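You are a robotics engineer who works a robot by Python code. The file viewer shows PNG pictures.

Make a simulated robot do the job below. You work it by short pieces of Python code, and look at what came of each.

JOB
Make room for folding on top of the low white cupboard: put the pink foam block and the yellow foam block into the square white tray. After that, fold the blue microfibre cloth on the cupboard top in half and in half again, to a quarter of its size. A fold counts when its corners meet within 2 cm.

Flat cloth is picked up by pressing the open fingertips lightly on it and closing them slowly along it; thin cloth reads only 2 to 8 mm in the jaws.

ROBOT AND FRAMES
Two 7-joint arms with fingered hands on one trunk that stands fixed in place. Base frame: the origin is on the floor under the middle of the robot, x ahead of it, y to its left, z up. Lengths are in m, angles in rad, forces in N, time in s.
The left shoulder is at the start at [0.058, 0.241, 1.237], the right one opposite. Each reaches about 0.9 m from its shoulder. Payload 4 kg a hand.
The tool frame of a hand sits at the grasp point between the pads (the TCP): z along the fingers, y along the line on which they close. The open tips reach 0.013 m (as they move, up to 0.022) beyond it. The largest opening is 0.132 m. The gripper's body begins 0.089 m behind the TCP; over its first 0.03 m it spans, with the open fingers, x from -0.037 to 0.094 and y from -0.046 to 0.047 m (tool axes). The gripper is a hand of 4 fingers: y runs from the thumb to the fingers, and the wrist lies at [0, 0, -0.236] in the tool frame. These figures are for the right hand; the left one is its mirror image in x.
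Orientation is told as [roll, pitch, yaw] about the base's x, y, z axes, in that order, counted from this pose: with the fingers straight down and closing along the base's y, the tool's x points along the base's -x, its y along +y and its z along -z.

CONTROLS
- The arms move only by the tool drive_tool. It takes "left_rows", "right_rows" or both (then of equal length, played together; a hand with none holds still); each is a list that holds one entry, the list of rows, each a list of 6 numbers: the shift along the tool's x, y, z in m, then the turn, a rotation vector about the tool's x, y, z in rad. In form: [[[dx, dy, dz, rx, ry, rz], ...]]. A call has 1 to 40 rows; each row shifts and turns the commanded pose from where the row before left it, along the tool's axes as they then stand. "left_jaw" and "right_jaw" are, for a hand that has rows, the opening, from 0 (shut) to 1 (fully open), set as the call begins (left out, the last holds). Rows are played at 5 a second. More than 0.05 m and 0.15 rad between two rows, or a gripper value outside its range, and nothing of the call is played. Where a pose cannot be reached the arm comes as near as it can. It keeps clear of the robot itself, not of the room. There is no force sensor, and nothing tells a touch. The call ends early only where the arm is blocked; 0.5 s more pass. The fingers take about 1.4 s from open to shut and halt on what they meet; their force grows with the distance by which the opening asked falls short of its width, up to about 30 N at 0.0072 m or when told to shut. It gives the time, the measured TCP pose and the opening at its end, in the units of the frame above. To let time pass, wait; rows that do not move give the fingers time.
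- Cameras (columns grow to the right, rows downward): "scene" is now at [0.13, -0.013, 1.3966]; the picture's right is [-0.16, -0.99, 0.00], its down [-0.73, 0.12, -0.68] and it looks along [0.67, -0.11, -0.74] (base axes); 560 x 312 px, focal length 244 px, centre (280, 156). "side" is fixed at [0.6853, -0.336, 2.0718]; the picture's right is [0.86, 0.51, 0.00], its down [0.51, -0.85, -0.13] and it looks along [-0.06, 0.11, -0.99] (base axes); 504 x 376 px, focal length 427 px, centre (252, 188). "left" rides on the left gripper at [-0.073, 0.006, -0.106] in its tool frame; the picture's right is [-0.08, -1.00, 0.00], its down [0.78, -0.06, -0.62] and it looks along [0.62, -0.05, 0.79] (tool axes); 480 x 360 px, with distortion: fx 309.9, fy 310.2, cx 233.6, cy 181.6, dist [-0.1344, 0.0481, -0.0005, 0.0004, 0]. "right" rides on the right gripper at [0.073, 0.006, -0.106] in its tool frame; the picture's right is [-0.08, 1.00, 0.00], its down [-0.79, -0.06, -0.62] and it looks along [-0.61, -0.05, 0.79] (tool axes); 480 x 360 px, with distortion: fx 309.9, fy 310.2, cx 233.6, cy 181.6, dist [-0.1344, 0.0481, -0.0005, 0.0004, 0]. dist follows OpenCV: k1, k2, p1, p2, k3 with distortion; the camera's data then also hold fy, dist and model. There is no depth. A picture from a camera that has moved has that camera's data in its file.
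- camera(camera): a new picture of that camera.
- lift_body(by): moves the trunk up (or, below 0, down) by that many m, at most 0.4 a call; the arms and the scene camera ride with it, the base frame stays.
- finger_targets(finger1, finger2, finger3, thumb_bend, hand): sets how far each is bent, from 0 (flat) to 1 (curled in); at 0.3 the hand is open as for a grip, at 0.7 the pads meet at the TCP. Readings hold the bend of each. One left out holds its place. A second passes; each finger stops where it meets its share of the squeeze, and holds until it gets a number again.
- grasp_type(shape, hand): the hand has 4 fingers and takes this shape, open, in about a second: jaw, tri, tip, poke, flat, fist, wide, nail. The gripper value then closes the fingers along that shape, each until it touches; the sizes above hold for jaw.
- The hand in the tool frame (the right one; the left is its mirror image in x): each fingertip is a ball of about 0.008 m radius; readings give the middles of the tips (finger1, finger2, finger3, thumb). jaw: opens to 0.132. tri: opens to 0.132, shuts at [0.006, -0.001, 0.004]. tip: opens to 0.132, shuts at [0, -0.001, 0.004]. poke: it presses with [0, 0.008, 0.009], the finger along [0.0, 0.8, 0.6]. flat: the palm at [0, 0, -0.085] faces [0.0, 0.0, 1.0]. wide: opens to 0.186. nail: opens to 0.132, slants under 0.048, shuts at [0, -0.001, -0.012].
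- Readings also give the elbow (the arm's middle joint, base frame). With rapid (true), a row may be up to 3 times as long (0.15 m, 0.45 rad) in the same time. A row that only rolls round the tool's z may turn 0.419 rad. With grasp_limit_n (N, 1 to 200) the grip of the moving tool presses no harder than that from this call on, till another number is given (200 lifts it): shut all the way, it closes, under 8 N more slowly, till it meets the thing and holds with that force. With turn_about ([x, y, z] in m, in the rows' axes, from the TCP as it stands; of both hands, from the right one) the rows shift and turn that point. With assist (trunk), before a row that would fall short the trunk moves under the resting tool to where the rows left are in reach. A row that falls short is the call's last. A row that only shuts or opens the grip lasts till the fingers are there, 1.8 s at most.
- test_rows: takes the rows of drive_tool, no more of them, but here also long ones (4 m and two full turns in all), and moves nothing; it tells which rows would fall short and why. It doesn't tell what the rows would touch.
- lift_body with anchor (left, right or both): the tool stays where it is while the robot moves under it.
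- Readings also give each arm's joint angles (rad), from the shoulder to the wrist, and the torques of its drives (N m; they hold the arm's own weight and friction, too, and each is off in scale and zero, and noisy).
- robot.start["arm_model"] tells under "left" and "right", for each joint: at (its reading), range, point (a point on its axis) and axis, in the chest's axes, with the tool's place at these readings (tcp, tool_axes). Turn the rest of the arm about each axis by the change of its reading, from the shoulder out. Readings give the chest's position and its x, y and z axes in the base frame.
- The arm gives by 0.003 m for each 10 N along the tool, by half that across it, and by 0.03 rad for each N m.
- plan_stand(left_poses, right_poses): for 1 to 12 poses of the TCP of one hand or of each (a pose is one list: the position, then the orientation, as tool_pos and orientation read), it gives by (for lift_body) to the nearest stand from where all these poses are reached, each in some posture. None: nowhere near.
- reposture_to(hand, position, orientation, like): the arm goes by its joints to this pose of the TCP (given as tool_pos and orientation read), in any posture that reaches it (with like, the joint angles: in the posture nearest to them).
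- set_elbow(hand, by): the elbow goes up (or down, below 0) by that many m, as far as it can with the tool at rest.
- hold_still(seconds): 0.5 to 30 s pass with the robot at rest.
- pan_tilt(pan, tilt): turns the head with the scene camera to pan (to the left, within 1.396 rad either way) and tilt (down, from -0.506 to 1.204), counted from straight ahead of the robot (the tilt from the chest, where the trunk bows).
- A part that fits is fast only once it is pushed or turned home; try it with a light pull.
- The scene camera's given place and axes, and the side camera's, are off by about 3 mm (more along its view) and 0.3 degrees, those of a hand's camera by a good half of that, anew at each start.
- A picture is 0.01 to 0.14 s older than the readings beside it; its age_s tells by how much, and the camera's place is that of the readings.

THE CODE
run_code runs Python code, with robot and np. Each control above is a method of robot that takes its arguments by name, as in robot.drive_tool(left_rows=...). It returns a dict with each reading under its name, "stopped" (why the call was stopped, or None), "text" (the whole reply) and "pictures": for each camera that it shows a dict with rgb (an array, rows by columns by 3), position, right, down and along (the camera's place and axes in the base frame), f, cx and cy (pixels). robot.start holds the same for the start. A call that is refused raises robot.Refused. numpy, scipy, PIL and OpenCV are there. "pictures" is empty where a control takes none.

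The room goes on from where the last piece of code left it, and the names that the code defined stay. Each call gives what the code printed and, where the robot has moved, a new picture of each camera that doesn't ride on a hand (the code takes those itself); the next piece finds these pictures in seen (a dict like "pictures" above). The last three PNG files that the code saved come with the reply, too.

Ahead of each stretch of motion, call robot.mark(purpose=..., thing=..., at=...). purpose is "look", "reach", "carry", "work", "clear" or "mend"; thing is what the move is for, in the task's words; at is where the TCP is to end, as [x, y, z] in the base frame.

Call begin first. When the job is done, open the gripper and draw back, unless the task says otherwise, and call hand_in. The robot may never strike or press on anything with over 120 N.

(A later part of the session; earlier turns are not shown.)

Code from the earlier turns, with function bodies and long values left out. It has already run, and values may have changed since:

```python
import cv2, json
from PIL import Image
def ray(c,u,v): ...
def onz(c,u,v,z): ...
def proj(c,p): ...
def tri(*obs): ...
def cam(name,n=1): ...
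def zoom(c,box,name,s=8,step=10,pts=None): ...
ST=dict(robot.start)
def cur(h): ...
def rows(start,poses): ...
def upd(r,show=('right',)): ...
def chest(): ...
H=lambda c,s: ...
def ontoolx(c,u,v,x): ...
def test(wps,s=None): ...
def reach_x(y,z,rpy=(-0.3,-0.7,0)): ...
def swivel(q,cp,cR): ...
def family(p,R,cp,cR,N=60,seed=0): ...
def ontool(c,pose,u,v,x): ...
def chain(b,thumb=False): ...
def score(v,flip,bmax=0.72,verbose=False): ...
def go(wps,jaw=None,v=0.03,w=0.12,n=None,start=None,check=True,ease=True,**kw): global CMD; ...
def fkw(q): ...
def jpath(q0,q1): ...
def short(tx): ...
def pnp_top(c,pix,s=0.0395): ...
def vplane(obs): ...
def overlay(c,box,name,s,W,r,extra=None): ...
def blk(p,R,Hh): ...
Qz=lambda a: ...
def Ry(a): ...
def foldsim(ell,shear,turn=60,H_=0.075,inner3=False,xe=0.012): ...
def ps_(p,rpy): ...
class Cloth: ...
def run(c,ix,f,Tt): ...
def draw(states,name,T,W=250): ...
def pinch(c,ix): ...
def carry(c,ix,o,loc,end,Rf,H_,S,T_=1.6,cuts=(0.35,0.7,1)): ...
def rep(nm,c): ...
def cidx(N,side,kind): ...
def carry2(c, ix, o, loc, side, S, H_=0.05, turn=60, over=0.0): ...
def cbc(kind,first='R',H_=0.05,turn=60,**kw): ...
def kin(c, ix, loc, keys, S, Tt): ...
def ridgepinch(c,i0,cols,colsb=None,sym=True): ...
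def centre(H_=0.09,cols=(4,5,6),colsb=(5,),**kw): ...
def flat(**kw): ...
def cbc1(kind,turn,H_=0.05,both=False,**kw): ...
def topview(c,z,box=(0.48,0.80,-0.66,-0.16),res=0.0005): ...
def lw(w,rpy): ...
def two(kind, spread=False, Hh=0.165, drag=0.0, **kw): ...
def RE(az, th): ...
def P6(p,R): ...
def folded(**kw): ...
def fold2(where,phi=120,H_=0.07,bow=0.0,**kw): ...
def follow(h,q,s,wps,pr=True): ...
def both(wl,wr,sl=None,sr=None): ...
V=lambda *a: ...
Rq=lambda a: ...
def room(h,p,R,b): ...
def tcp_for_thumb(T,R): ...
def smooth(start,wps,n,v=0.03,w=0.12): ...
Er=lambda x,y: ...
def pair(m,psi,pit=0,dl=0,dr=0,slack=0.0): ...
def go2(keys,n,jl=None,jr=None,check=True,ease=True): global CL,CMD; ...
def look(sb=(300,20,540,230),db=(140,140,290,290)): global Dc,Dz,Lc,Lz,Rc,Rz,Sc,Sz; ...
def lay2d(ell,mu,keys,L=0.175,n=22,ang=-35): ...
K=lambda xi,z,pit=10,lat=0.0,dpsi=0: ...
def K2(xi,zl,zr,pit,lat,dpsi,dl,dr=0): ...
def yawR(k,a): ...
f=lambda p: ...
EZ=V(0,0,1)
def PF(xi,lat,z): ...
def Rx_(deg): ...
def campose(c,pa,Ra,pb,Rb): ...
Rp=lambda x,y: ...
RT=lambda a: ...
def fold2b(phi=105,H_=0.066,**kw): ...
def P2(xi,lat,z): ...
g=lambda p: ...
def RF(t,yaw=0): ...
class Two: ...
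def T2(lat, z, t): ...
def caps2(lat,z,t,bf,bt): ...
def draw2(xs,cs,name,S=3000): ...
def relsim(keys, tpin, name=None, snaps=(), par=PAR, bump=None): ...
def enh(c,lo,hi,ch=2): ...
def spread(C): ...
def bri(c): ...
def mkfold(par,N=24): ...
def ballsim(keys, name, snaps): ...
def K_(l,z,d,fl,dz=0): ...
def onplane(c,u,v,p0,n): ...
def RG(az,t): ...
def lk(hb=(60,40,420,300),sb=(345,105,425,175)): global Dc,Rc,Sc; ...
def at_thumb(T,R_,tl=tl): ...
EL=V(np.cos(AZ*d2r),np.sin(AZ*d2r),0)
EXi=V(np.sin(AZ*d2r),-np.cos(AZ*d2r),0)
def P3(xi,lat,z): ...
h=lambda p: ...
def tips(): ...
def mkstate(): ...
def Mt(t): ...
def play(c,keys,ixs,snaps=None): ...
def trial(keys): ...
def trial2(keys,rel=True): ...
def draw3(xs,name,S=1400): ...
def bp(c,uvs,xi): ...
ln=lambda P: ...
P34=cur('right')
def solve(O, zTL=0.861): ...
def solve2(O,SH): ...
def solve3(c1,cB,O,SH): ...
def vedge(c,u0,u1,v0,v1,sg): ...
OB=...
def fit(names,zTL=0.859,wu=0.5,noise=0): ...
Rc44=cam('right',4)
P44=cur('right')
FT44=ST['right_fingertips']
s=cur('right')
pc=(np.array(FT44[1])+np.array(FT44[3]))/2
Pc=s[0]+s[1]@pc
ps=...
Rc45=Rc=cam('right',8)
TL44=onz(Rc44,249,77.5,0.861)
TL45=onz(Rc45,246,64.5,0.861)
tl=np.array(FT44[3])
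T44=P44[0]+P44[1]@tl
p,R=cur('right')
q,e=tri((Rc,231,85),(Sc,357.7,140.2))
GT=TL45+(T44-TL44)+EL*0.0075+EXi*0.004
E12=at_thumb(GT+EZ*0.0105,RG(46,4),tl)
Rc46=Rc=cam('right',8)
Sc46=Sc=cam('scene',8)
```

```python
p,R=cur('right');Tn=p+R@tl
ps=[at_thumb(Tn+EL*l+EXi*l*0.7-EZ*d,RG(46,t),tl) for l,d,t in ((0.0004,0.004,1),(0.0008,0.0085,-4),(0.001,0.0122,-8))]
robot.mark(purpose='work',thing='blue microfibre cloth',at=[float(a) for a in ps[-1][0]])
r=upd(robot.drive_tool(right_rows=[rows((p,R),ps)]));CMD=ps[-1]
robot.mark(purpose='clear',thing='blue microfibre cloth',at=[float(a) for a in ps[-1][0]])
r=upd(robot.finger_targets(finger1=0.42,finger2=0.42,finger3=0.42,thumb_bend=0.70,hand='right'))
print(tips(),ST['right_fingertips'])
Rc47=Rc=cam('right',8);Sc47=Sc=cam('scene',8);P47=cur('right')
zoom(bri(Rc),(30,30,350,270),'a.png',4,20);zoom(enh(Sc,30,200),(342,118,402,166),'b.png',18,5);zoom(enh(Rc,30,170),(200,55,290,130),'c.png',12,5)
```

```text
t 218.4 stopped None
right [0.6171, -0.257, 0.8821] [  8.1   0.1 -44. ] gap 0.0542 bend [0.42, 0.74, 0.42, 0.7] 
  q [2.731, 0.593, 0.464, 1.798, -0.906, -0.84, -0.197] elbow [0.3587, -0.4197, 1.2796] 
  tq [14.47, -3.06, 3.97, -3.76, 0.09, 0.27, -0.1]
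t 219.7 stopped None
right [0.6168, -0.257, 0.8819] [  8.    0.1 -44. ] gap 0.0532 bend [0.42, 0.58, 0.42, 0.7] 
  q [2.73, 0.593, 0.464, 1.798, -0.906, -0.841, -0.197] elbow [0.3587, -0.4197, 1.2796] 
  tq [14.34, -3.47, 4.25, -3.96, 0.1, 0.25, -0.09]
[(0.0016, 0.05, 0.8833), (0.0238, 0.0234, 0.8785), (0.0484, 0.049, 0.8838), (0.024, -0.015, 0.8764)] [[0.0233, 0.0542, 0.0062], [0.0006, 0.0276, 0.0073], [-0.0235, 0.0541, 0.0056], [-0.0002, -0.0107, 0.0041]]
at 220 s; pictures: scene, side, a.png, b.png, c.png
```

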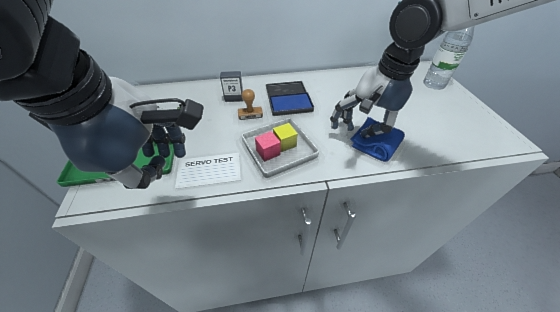

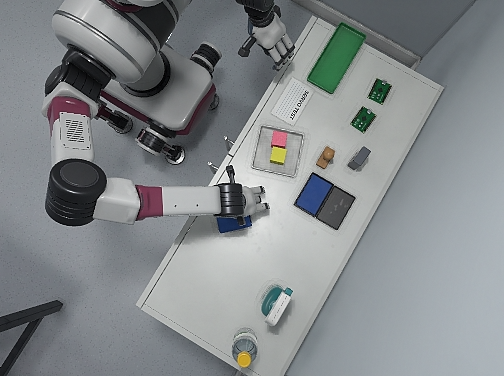

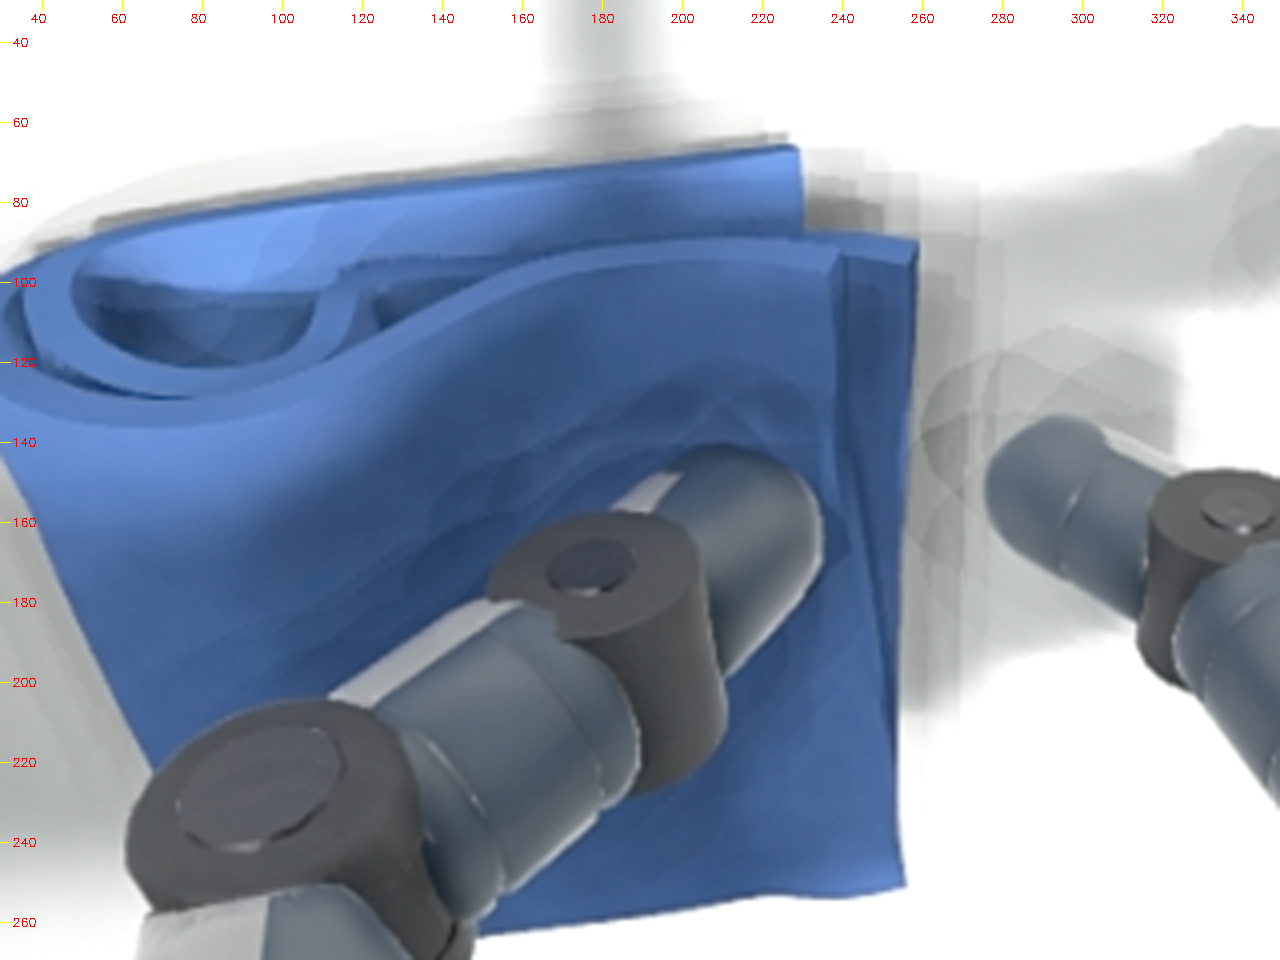

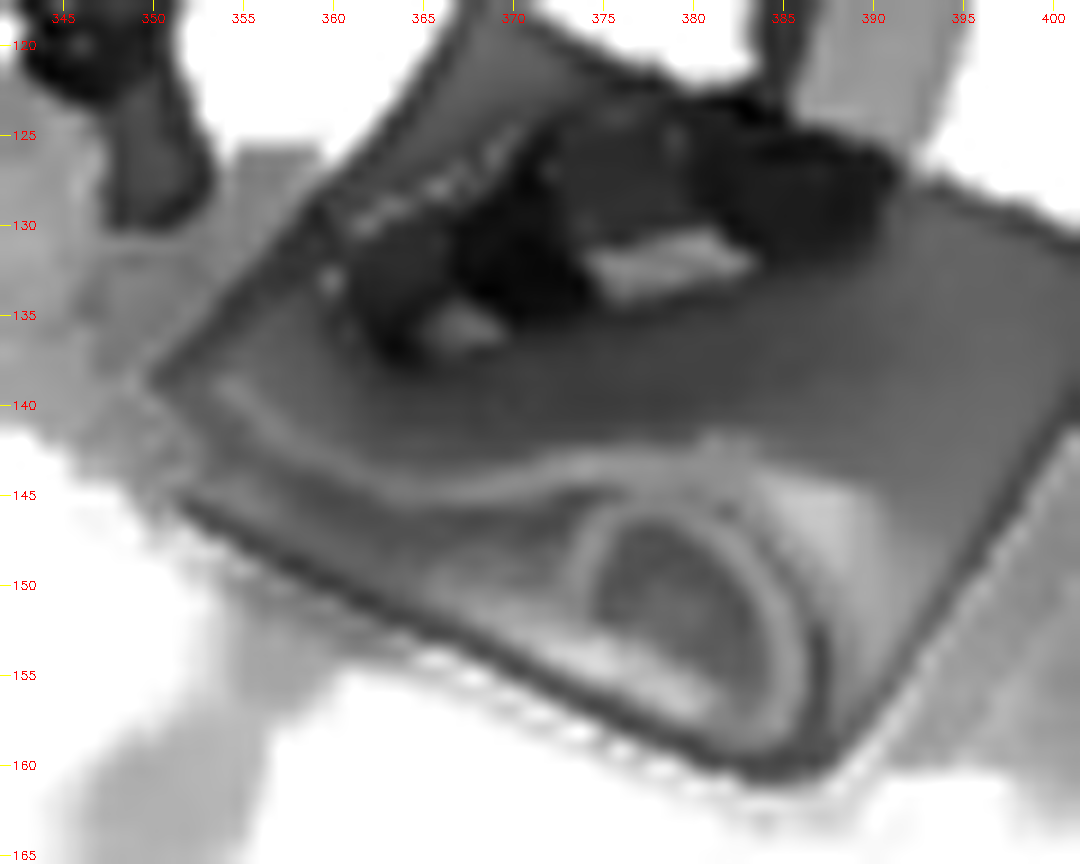

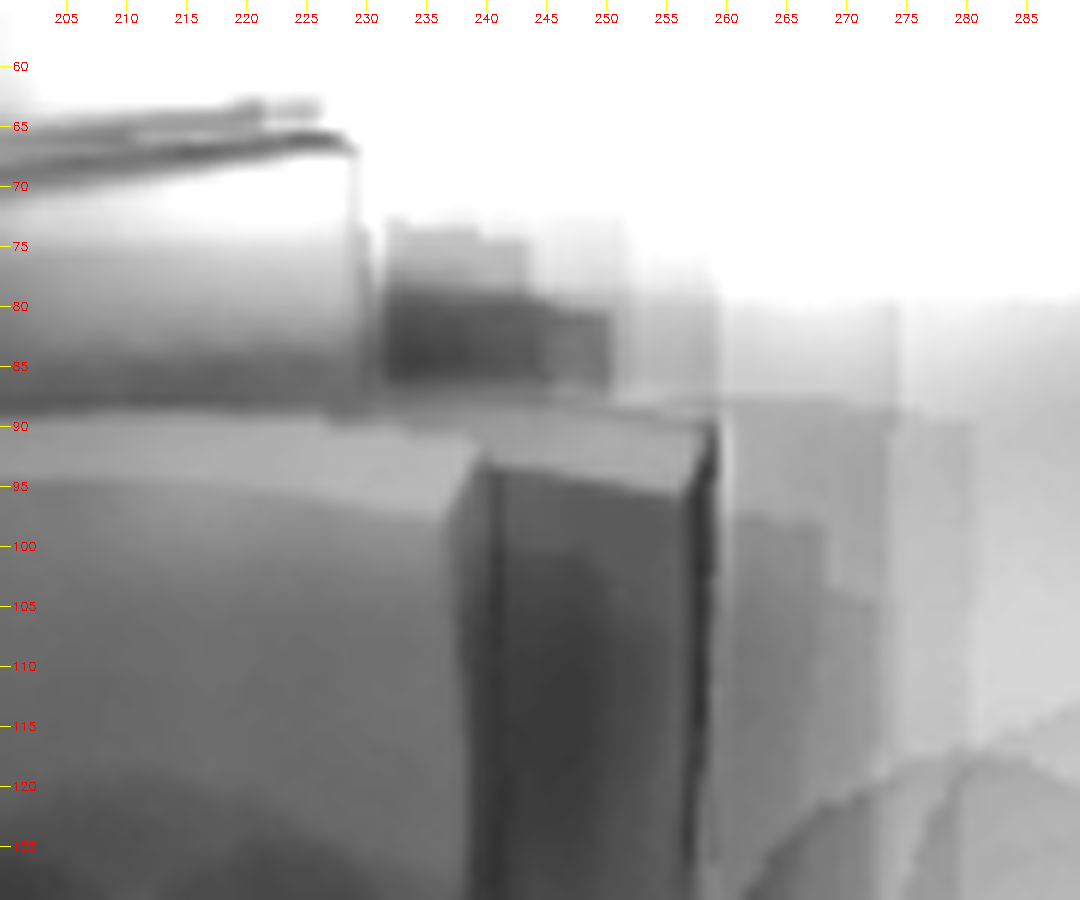

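```python
import inspect
print(ST.keys() if hasattr(ST,'keys') else ST)
print(tips())
print(cur('right'))
```

```text
dict_keys(['stopped', 'text', 'time', 'left_tool_pos', 'left_orientation', 'left_finger_gap', 'left_shape', 'left_bend', 'left_fingertips', 'left_joint angles', 'left_joint torques', 'left_elbow', 'right_tool_pos', 'right_orientation', 'right_finger_gap', 'right_shape', 'right_bend', 'right_fingertips', 'right_joint angles', 'right_joint torques', 'right_elbow', 'trunk travel left (down, up)', 'chest position', 'chest axes', 'head pan, tilt', 'pictures', 'arm_model', "left joints allow a turn about the tool's z of", "right joints allow a turn about the tool's z of", 'right hand out of reach, approached as far as the arm can'])
[(0.0016, 0.05, 0.8833), (0.0238, 0.0234, 0.8785), (0.0484, 0.049, 0.8838), (0.024, -0.015, 0.8764)]
(array([ 0.6168, -0.257 ,  0.8819]), array([[-0.71930114,  0.68809736,  0.09554001],
       [ 0.69469768,  0.71226762,  0.10034926],
       [ 0.001     ,  0.13855276, -0.99035455]]))
at 220 s; pictures: none, as the robot has not moved
```

```python
c=cam('right',4); Image.fromarray(cv2.resize(c['rgb'],None,fx=2,fy=2,interpolation=cv2.INTER_CUBIC)).save('a.png')
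zoom(c,(180,30,340,150),'b.png',s=6)
s=cam('side',6); print(proj(s,P3(0,0,0.86)))
u,v=proj(s,P3(0,0,0.86)); zoom(s,(int(u)-60,int(v)-70,int(u)+70,int(v)+40),'c.png',s=7)
print(EXi,EL,EZ); print(tl); print(ST['right_bend'], ST['right_fingertips']); print(list(OB.keys()))
for k in OB: print(k, OB[k][1])
print(P34)
```

```text
[244.82971981 197.48192417]
[ 0.7313537  -0.68199836  0.        ] [0.68199836 0.7313537  0.        ] [0. 0. 1.]
[ 0.0002 -0.0113  0.0048]
[0.42, 0.58, 0.42, 0.7] [[0.0233, 0.0542, 0.0062], [0.0006, 0.0276, 0.0073], [-0.0235, 0.0541, 0.0056], [-0.0002, -0.0107, 0.0041]]
['33', '36', '34', '39', '40']
33 {'TL': (238.2, 46.6), 'BR': (225, 61.25), 'TR': (263.4, 66.6)}
36 {'TL': (221.2, 115.45), 'BR': (209.7, 135.9), 'TR': (245, 135.6)}
34 {'TL': (335, 46.2), 'BR': (333, 57.45), 'TR': (357.5, 62.6)}
39 {'TL': (221.3, 103.1), 'BR': (209.7, 117.75), 'TR': (245, 122.35)}
40 {'TL': (333.3, 47.0), 'BR': (330, 54.65), 'TR': (356.3, 63.35)}
(array([ 0.5693, -0.2926,  0.9311]), array([[-0.71371525,  0.70043265, -0.00215444],
       [ 0.70042454,  0.7137178 ,  0.00351543],
       [ 0.00399999,  0.00099999, -0.9999915 ]]))
at 220 s; pictures: a.png, b.png, c.png
```

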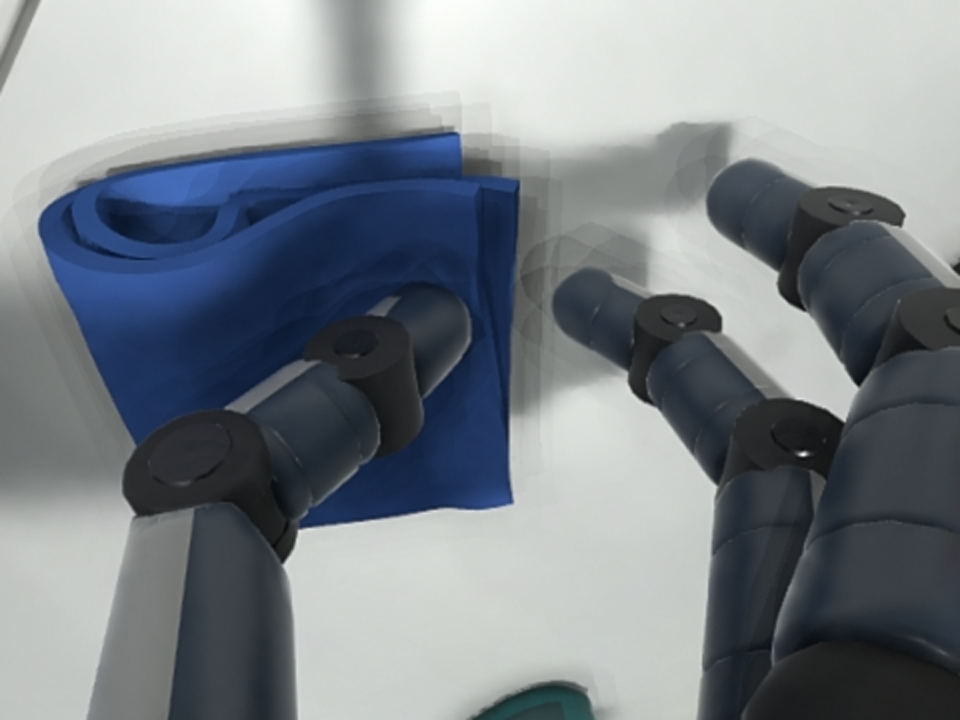

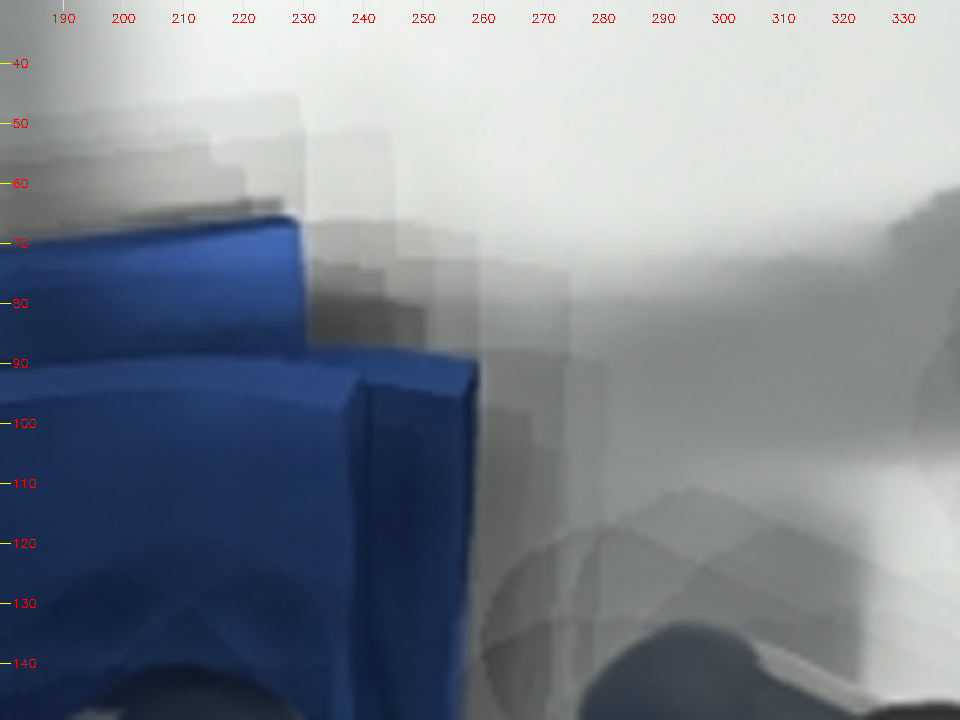

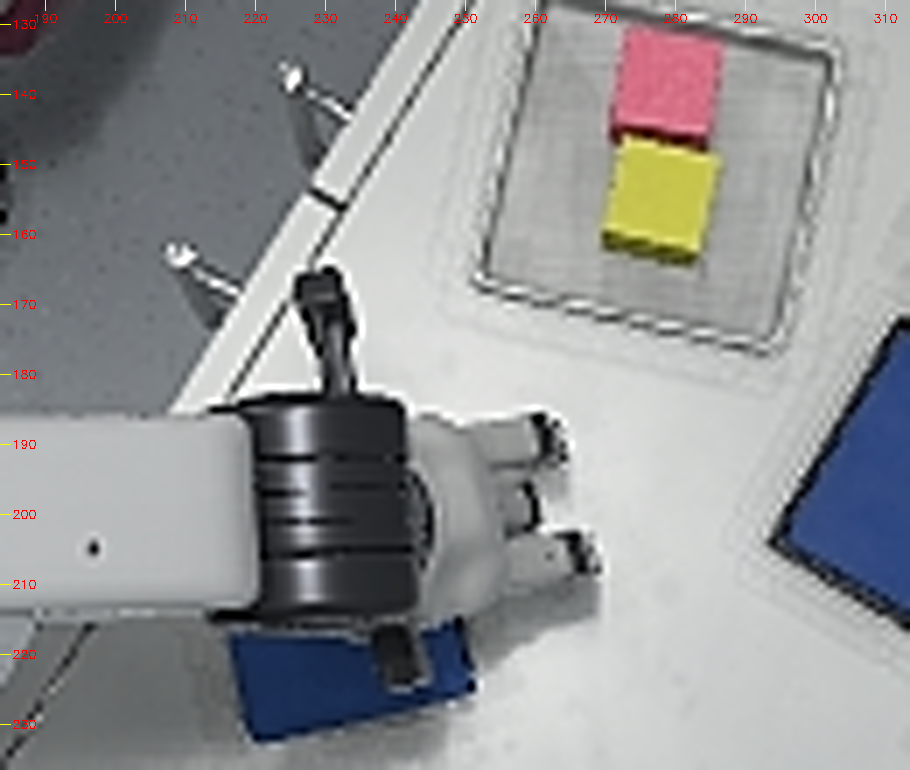

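```python
p,R=cur('right')
tgt=(p+np.array([0,0,0.018]),R)
robot.mark(purpose='clear',thing='blue microfibre cloth',at=[float(x) for x in tgt[0]])
r=go([tgt],v=0.006)
print(tips())
Rc48=cam('right',4);P48=cur('right'); Image.fromarray(cv2.resize(Rc48['rgb'],None,fx=2,fy=2,interpolation=cv2.INTER_CUBIC)).save('a.png')
zoom(Rc48,(180,30,340,150),'b.png',s=6)
```

```text
t 221.4 stopped None
right [0.6166, -0.2578, 0.9001] [  8.    0.1 -44. ] gap 0.0529 bend [0.42, 0.42, 0.42, 0.7] 
  q [2.766, 0.599, 0.473, 1.792, -0.881, -0.881, -0.211] elbow [0.3502, -0.4247, 1.2841] 
  tq [14.34, -3.02, 4.55, -4.33, 0.16, 0.11, -0.13]
rows (6, np.float64(0.004), np.float64(0.0)) err [-0.0002 -0.0008  0.0002] [-0.  0. -0.] ["right joints allow a turn about the tool's z of: [4.363, -2.967]"]
[(0.002, 0.0493, 0.9015), (0.0251, 0.0487, 0.9028), (0.0488, 0.0483, 0.902), (0.0244, -0.0157, 0.8946)]
at 221 s; pictures: scene, side, a.png, b.png
```

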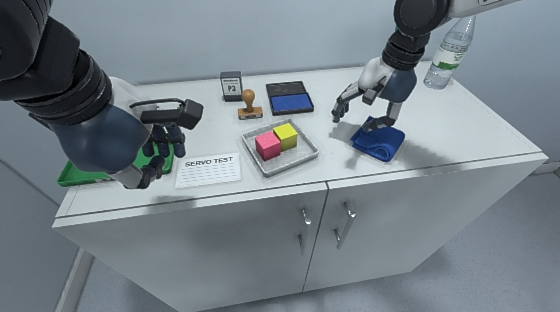

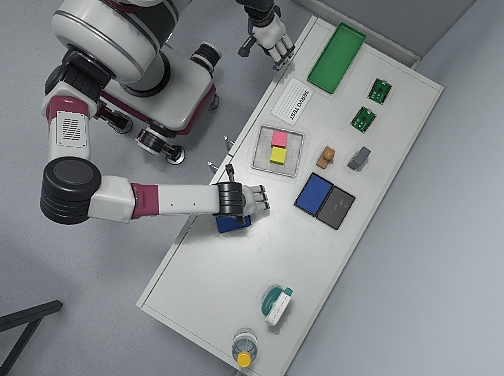

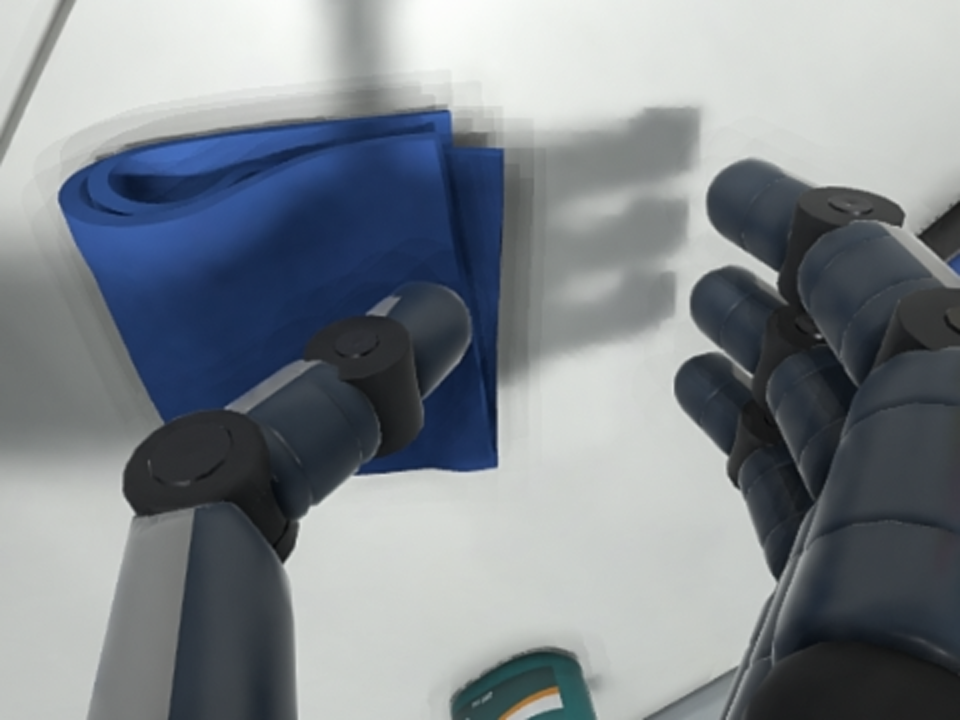

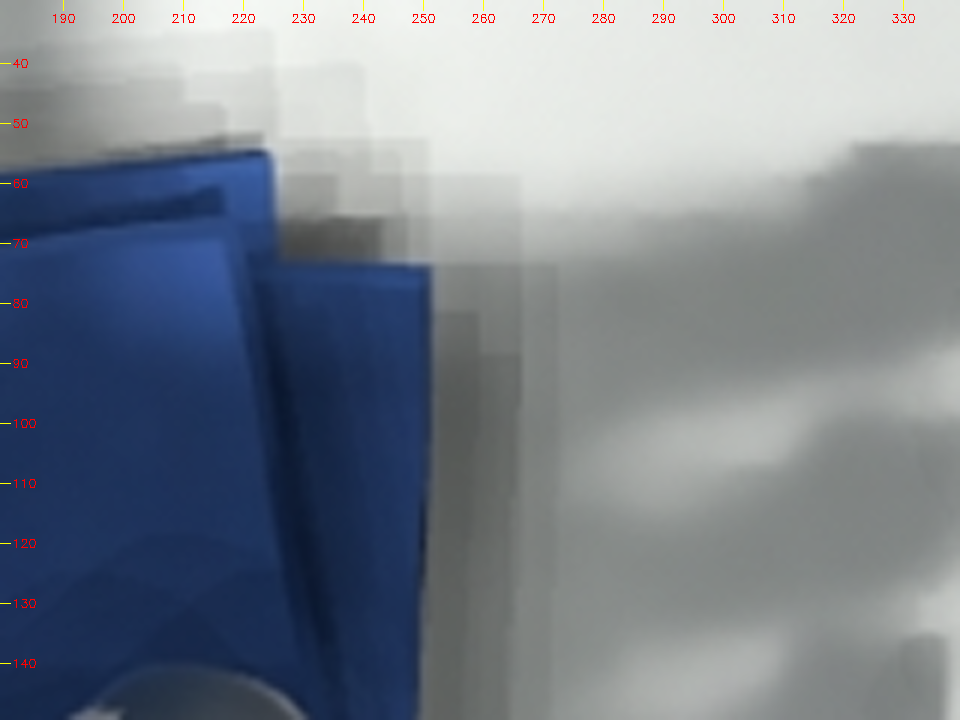

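```python
Rc48=cam('right',12)
zoom(bri(Rc48) if isinstance(bri(Rc48),dict) else Rc48,(195,40,265,95),'a.png',s=14,step=5)
zoom(Rc48,(20,40,270,250),'b.png',s=4,step=20)
```

```text
at 221 s; pictures: a.png, b.png
```

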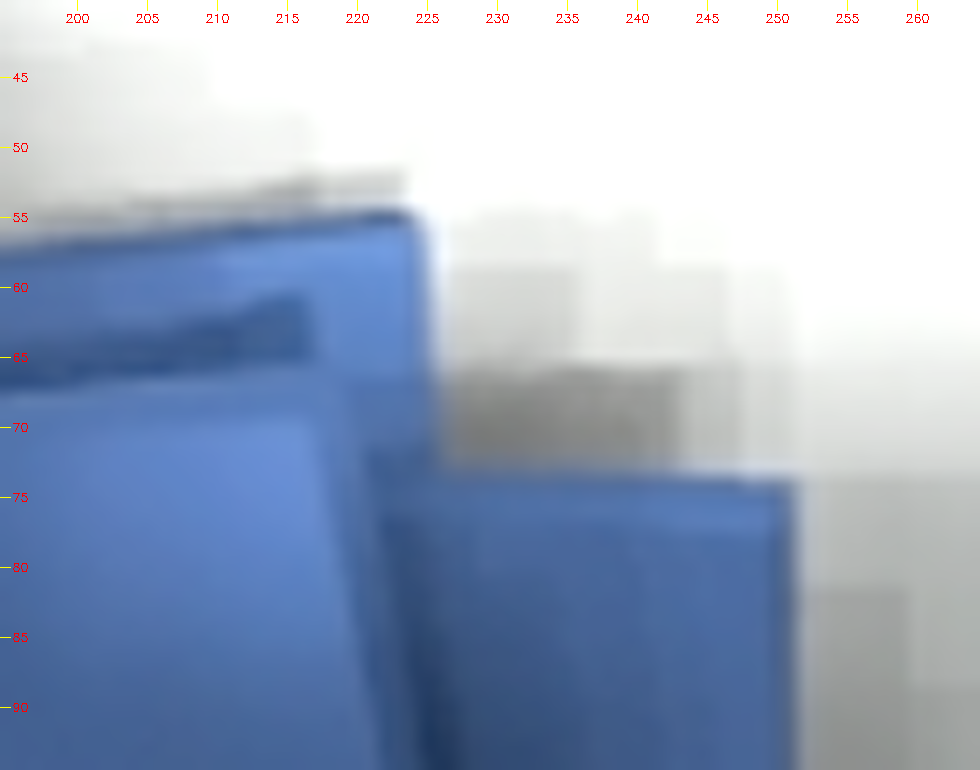

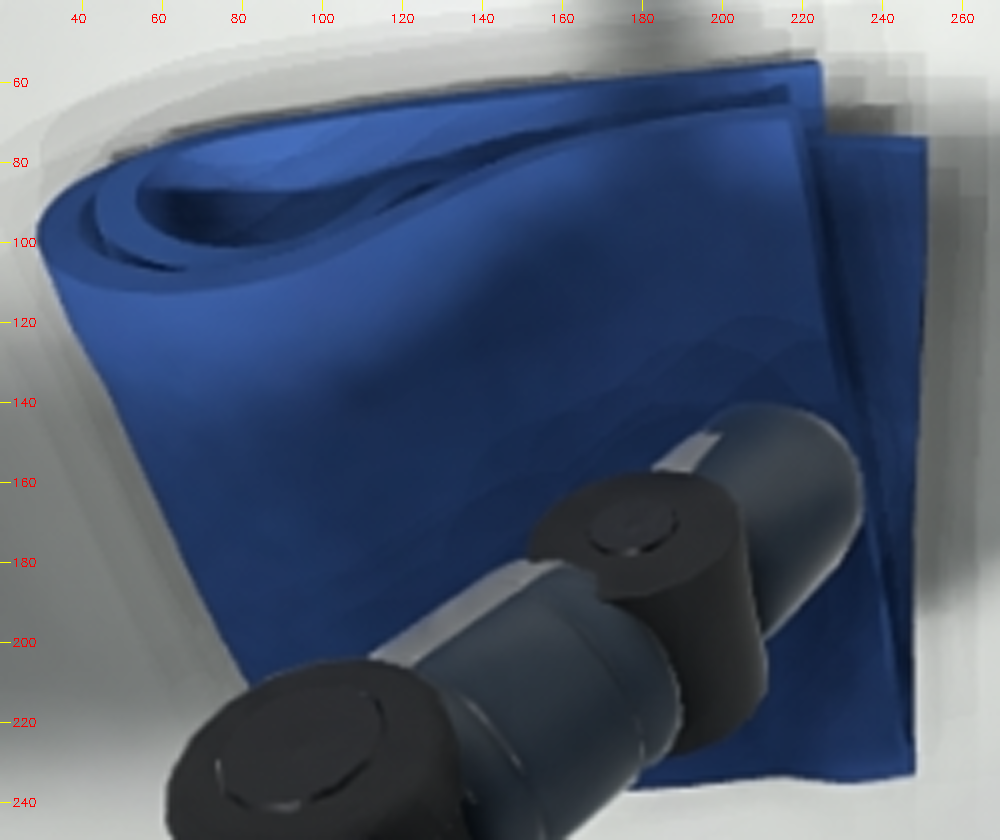

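```python
OB['48']=(Rc48,{'TL':(224.3,55.2),'BR':(217.8,67.4),'TR':(250.7,75.3)})
for n_ in ['39','40','48']:
    c_,ob=OB[n_]
    T=onz(c_,*ob['TL'],0.861)
    print(n_,'cam',h(np.array(c_['position'])),'TL',h(T))
    for k_,dzs in (('BR',(0.011,0.013,0.0154,0.018)),('TR',(0.006,0.008,0.0103,0.012))):
        for dz in dzs:
            Q=onz(c_,*ob[k_],0.861+dz)-T
            print('   ',k_,dz,np.round([Q@EXi*1000,Q@EL*1000],1))
```

```text
39 cam (-0.0736, 0.0009, 1.006) TL (-0.0101, -0.0042, 0.861)
    BR 0.011 [ 1.8 -6. ]
    BR 0.013 [ 0.9 -5.9]
    BR 0.0154 [-0.3 -5.7]
    BR 0.018 [-1.6 -5.4]
    TR 0.006 [ 9.1 10.6]
    TR 0.008 [ 8.1 10.5]
    TR 0.0103 [ 6.9 10.4]
    TR 0.012 [ 6.  10.4]
40 cam (-0.0583, -0.0577, 1.0387) TL (-0.0099, -0.0057, 0.861)
    BR 0.011 [ 0.9 -4.7]
    BR 0.013 [ 0.3 -5.3]
    BR 0.0154 [-0.4 -6. ]
    BR 0.018 [-1.2 -6.7]
    TR 0.006 [ 8.3 12. ]
    TR 0.008 [ 7.7 11.2]
    TR 0.0103 [ 6.9 10.4]
    TR 0.012 [6.3 9.7]
48 cam (-0.0495, -0.0146, 1.0074) TL (-0.0092, -0.002, 0.861)
    BR 0.011 [ 1.8 -4.4]
    BR 0.013 [ 1.2 -4.5]
    BR 0.0154 [ 0.5 -4.6]
    BR 0.018 [-0.3 -4.8]
    TR 0.006 [ 9.2 10.7]
    TR 0.008 [ 8.5 10.4]
    TR 0.0103 [ 7.7 10. ]
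    TR 0.012 [7.1 9.7]
at 221 s; pictures: none, as the robot has not moved
```

```python
R1=RG(45.5,-3)
tl_=np.array(ST['right_fingertips'][3])
W=at_thumb(P3(-0.006,-0.007,0.8935),R1,tl_)
robot.mark(purpose='reach',thing='blue microfibre cloth',at=[float(x) for x in W[0]])
r=go([W],v=0.008)
print(tips())
Rc49=cam('right',10);P49=cur('right'); Image.fromarray(cv2.resize(Rc49['rgb'],None,fx=2,fy=2,interpolation=cv2.INTER_CUBIC)).save('a.png')
u,v=proj(Rc49,P3(-0.009,-0.002,0.861));print(u,v)
zoom(bri(Rc49),(int(u)-30,int(v)-15,int(u)+40,int(v)+40),'b.png',s=14,step=5)
```

```text
t 222.8 stopped None
right [0.5998, -0.2298, 0.898] [  3.   -0.1 -44.3] gap 0.0529 bend [0.42, 0.42, 0.42, 0.7] 
  q [2.759, 0.49, 0.487, 1.81, -0.848, -0.913, -0.129] elbow [0.3641, -0.3895, 1.2978] 
  tq [14.19, -2.26, 3.85, -4.42, 0.14, 0.02, -0.09]
rows (6, np.float64(0.008), np.float64(0.021)) err [-0.0009  0.0007 -0.0002] [-0.  -0.1  0.2] ["right joints allow a turn about the tool's z of: [4.189, -3.142]"]
[(-0.0291, 0.0583, 0.8947), (-0.006, 0.0577, 0.896), (0.0177, 0.0571, 0.8953), (-0.0071, -0.0071, 0.8933)]
220.40384679452978 117.55434993628951
at 223 s; pictures: scene, side, a.png, b.png
```

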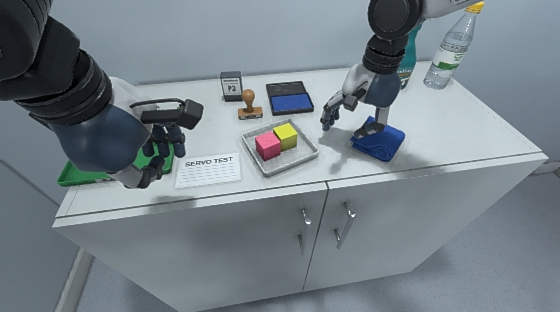

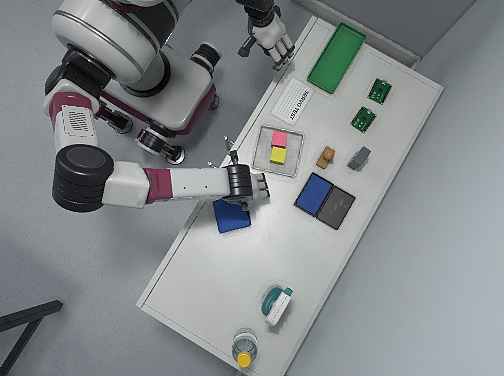

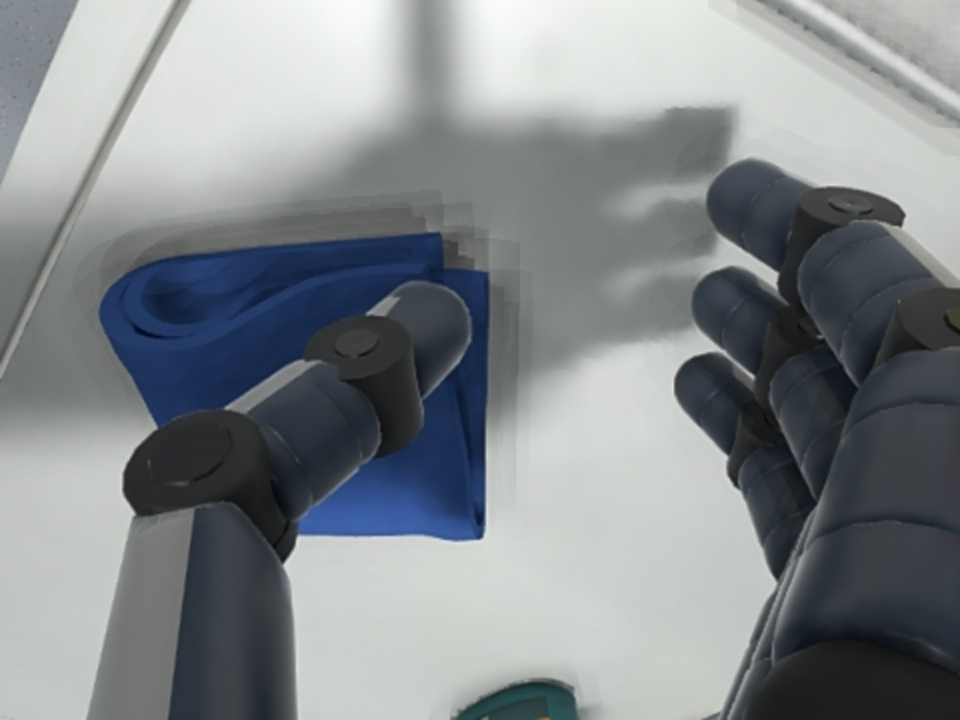

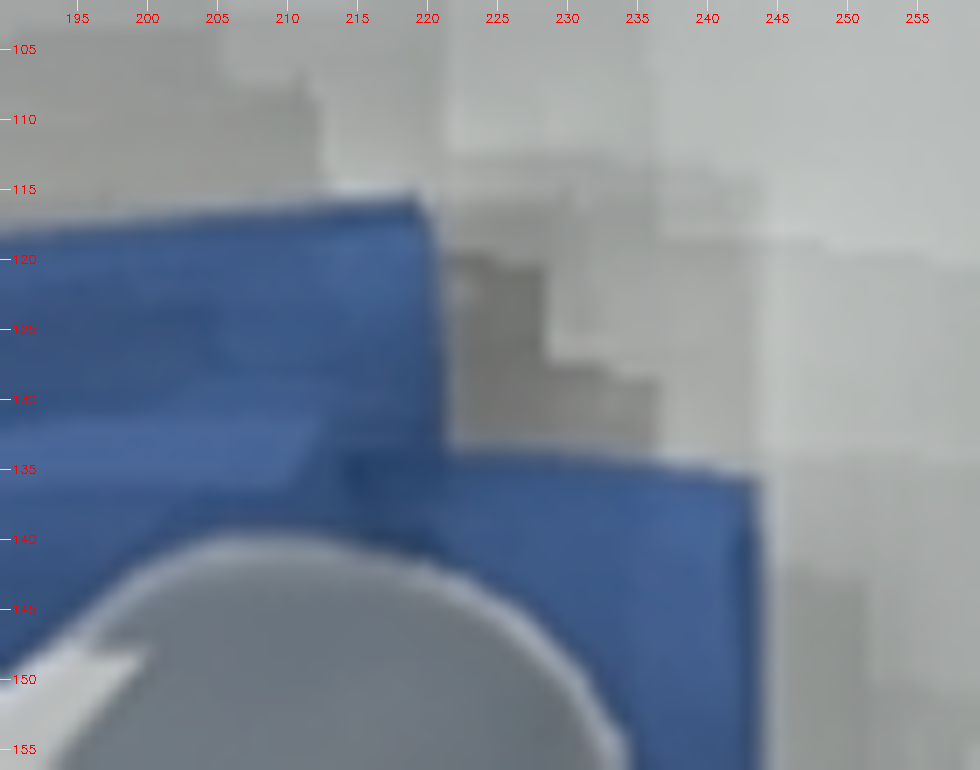

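```python
def edges(c,u0,u1,v0,v1):
    g=c['rgb'].astype(float)[v0:v1+1,u0:u1+1].mean(1)
    for i,row in enumerate(g): print(v0+i,row.round(0))
print('48 TL');edges(Rc48,219,222,51,59)
print('48 BR');edges(Rc48,211,215,62,72)
print('48 TR');edges(Rc48,245,249,71,80)
print('49 TL');edges(Rc49,215,218,113,121)
print('49 BR');edges(Rc49,205,209,128,139)
print('49 TR');edges(Rc49,238,241,132,143)
```

```text
48 TL
51 [201. 204. 200.]
52 [168. 171. 168.]
53 [147. 151. 151.]
54 [136. 144. 155.]
55 [ 58.  76. 106.]
56 [ 54.  81. 132.]
57 [ 63.  97. 161.]
58 [ 60.  96. 163.]
59 [ 55.  90. 157.]
48 BR
62 [ 32.  56. 102.]
63 [29. 51. 93.]
64 [28. 50. 91.]
65 [27. 51. 94.]
66 [ 41.  66. 114.]
67 [ 48.  75. 127.]
68 [ 45.  74. 129.]
69 [ 46.  76. 134.]
70 [ 54.  85. 147.]
71 [ 57.  89. 154.]
72 [ 56.  88. 155.]
48 TR
71 [139. 142. 140.]
72 [138. 143. 145.]
73 [127. 137. 153.]
74 [ 64.  82. 116.]
75 [ 45.  70. 118.]
76 [ 45.  73. 126.]
77 [ 46.  73. 125.]
78 [ 38.  64. 113.]
79 [ 36.  61. 108.]
80 [ 37.  60. 106.]
49 TL
113 [117. 120. 117.]
114 [119. 122. 121.]
115 [113. 118. 125.]
116 [57. 68. 86.]
117 [26. 43. 72.]
118 [28. 48. 84.]
119 [32. 54. 92.]
120 [30. 52. 91.]
121 [30. 51. 90.]
49 BR
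128 [25. 45. 80.]
129 [28. 48. 85.]
130 [28. 48. 86.]
131 [30. 50. 89.]
132 [34. 55. 95.]
133 [33. 55. 96.]
134 [33. 54. 95.]
135 [33. 54. 94.]
136 [31. 50. 88.]
137 [22. 40. 76.]
138 [23. 39. 71.]
139 [30. 43. 71.]
49 TR
132 [116. 118. 116.]
133 [116. 119. 118.]
134 [110. 116. 121.]
135 [ 73.  83. 101.]
136 [38. 54. 86.]
137 [32. 52. 91.]
138 [31. 53. 94.]
139 [32. 54. 95.]
140 [32. 54. 94.]
141 [31. 53. 92.]
142 [30. 51. 90.]
143 [30. 50. 89.]
at 223 s; pictures: none, as the robot has not moved
```

```python
# lower (silhouette) edges of the side faces
OB['48l']=(Rc48,{'TL':(224.0,54.3),'BR':(218.6,65.6),'TR':(251.2,73.75)})
OB['49l']=(Rc49,{'TL':(219.6,115.65),'BR':(213.0,131.1),'TR':(243.8,135.5)})
OB['48u']=(Rc48,{'TL':(224.0,54.3),'BR':(216.6,69.4),'TR':(250.2,77.6)})
OB['49u']=(Rc49,{'TL':(219.6,115.65),'BR':(210.3,136.3),'TR':(242.3,140.3)})
for nm in (['48l','49l'],['48u','49u']):
    o=fit(nm,0.859);print({k:(v[0].round(1),v[1].round(2)) for k,v in o.items()})
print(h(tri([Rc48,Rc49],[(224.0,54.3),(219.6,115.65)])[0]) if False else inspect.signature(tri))
```

```text
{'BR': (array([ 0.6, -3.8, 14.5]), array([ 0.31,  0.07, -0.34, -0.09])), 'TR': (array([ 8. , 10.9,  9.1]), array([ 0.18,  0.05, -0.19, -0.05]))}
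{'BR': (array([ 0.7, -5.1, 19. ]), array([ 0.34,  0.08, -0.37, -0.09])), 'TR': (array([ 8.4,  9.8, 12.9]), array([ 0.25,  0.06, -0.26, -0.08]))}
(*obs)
at 223 s; pictures: none, as the robot has not moved
```

```python
zoom(enh(Rc48,50,170),(100,45,260,110),'a.png',s=7,step=10)
zoom(enh(Rc49,40,120),(100,105,260,170),'b.png',s=7,step=10)
```

```text
at 223 s; pictures: a.png, b.png
```

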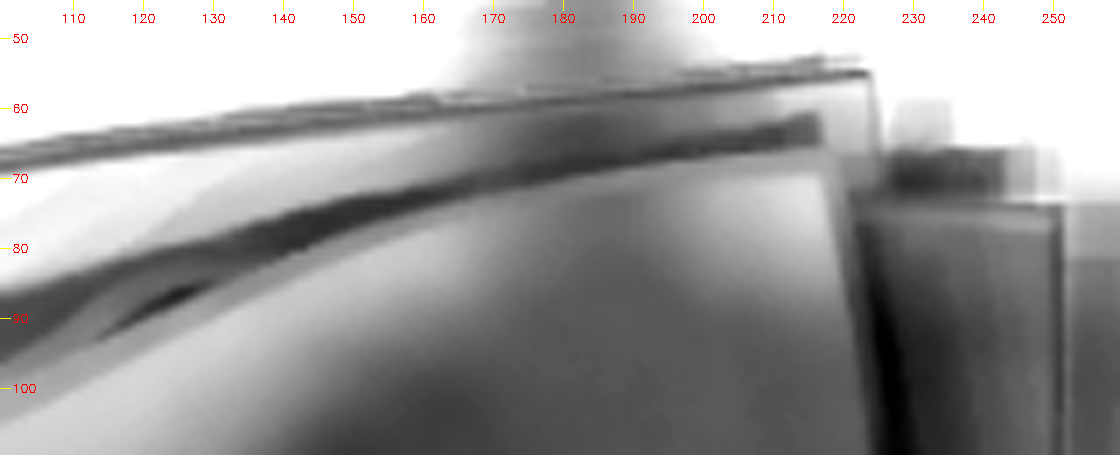

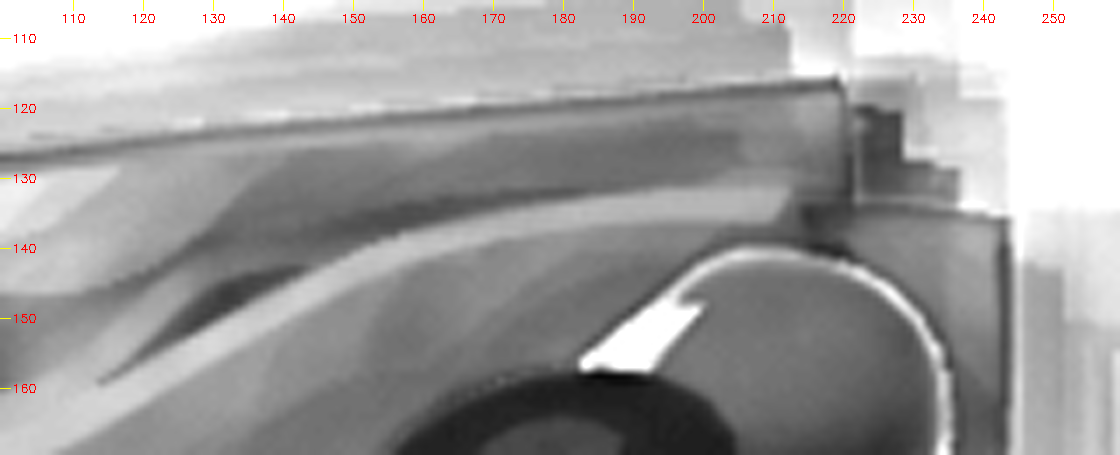

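```python
def anch(names,zTL=0.859):
    Pt=onz(OB[names[0]][0],*OB[names[0]][1]['TL'],zTL);cs=[]
    for n_ in names:
        c_,ob_=OB[n_];c_=dict(c_);o,d=ray(c_,*np.array(ob_['TL']));w=Pt-o;c_['position']=o+(w-d*(w@d));cs.append(c_)
    return Pt,cs
Pt,cs=anch(['48l','49l'])
def prof(A,B):
    B=np.array(B,float)
    for a in A:
        o,d=ray(cs[0],*a)
        zs=np.arange(0.85,0.91,0.0001);best=None
        for z in zs:
            Q=o+d*(z-o[2])/d[2];u,v=proj(cs[1],Q)
            e=abs(v-np.interp(u,B[:,0],B[:,1]))
            if best is None or e<best[0]: best=(e,Q)
        Q=best[1]-Pt;print(a,np.round([Q@EXi*1000,Q@EL*1000,Q[2]*1000],1))
print('top');prof([(130,85.3),(140,81),(150,77),(160,73.5),(170,71),(180,69.3),(190,68),(200,66.9),(210,66),(218.6,65.6)],[(120,155.5),(130,150),(140,145),(150,140.2),(160,136.6),(170,134),(180,132.6),(190,131.7),(200,131.1),(213,131.1)])
print('third');prof([(227,73.0),(235,73.2),(245,73.6),(251,73.75)],[(215,133.5),(222,133.7),(230,134),(239,135),(243.8,135.5)])
print('2nd');prof([(120,64),(150,60.5),(180,58.2),(200,56.4),(215,55)],[(100,126.3),(120,124),(140,122),(160,120.2),(180,118.6),(200,117.2),(219.6,115.65)])
```

```text
top
(130, 85.3) [  0.6 -41.5  22. ]
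(140, 81) [  0.5 -37.6  19.2]
(150, 77) [  0.4 -33.7  16.2]
(160, 73.5) [  0.  -29.4  14.8]
(170, 71) [  0.  -25.1  13.6]
(180, 69.3) [  0.1 -20.8  13.1]
(190, 68) [  0.2 -16.4  13.1]
(200, 66.9) [  0.3 -12.1  13.4]
(210, 66) [ 0.3 -7.8 14.2]
(218.6, 65.6) [ 0.4 -4.1 14.8]
third
(227, 73.0) [ 6.9 -0.1  6.7]
(235, 73.2) [7.5 3.6 6.8]
(245, 73.6) [7.9 8.  8.1]
(251, 73.75) [ 8.  10.7  9.1]
2nd
(120, 64) [ -3.6 -47.7   2.7]
(150, 60.5) [ -2.8 -34.1   2.2]
(180, 58.2) [ -1.2 -20.6   0.4]
(200, 56.4) [ -0.7 -11.3   0.4]
(215, 55) [-0.4 -4.3  0.4]
at 223 s; pictures: none, as the robot has not moved
```

```python
p,R=cur('right')
tl_=np.array(ST['right_fingertips'][3])
W=at_thumb(P3(-0.0072,-0.0062,0.8698),R,tl_)
robot.mark(purpose='work',thing='blue microfibre cloth',at=[float(x) for x in W[0]])
r=go([W],v=0.006)
print(tips(),ST['right_fingertips'][3])
Rc50=cam('right',6);P50=cur('right'); Image.fromarray(cv2.resize(bri(Rc50)['rgb'],None,fx=2,fy=2,interpolation=cv2.INTER_CUBIC)).save('a.png')
```

```text
t 224.4 stopped None
right [0.6, -0.2278, 0.8757] [  3.2  -0.1 -44.3] gap 0.0528 bend [0.42, 0.42, 0.42, 0.7] 
  q [2.744, 0.485, 0.476, 1.827, -0.878, -0.867, -0.106] elbow [0.3753, -0.3863, 1.2886] 
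  tq [13.75, -2.48, 3.41, -4.08, 0.07, 0.17, -0.1]
rows (6, np.float64(0.006), np.float64(0.0)) err [-0.0003  0.0013  0.0012] [ 0.1 -0.1  0. ] ["right joints allow a turn about the tool's z of: [4.189, -3.142]"]
[(-0.0303, 0.0599, 0.8725), (-0.0072, 0.0593, 0.8738), (0.0165, 0.0587, 0.8731), (-0.0079, -0.0039, 0.8721)] [-0.0006, -0.009, 0.0031]
at 225 s; pictures: scene, side, a.png
```

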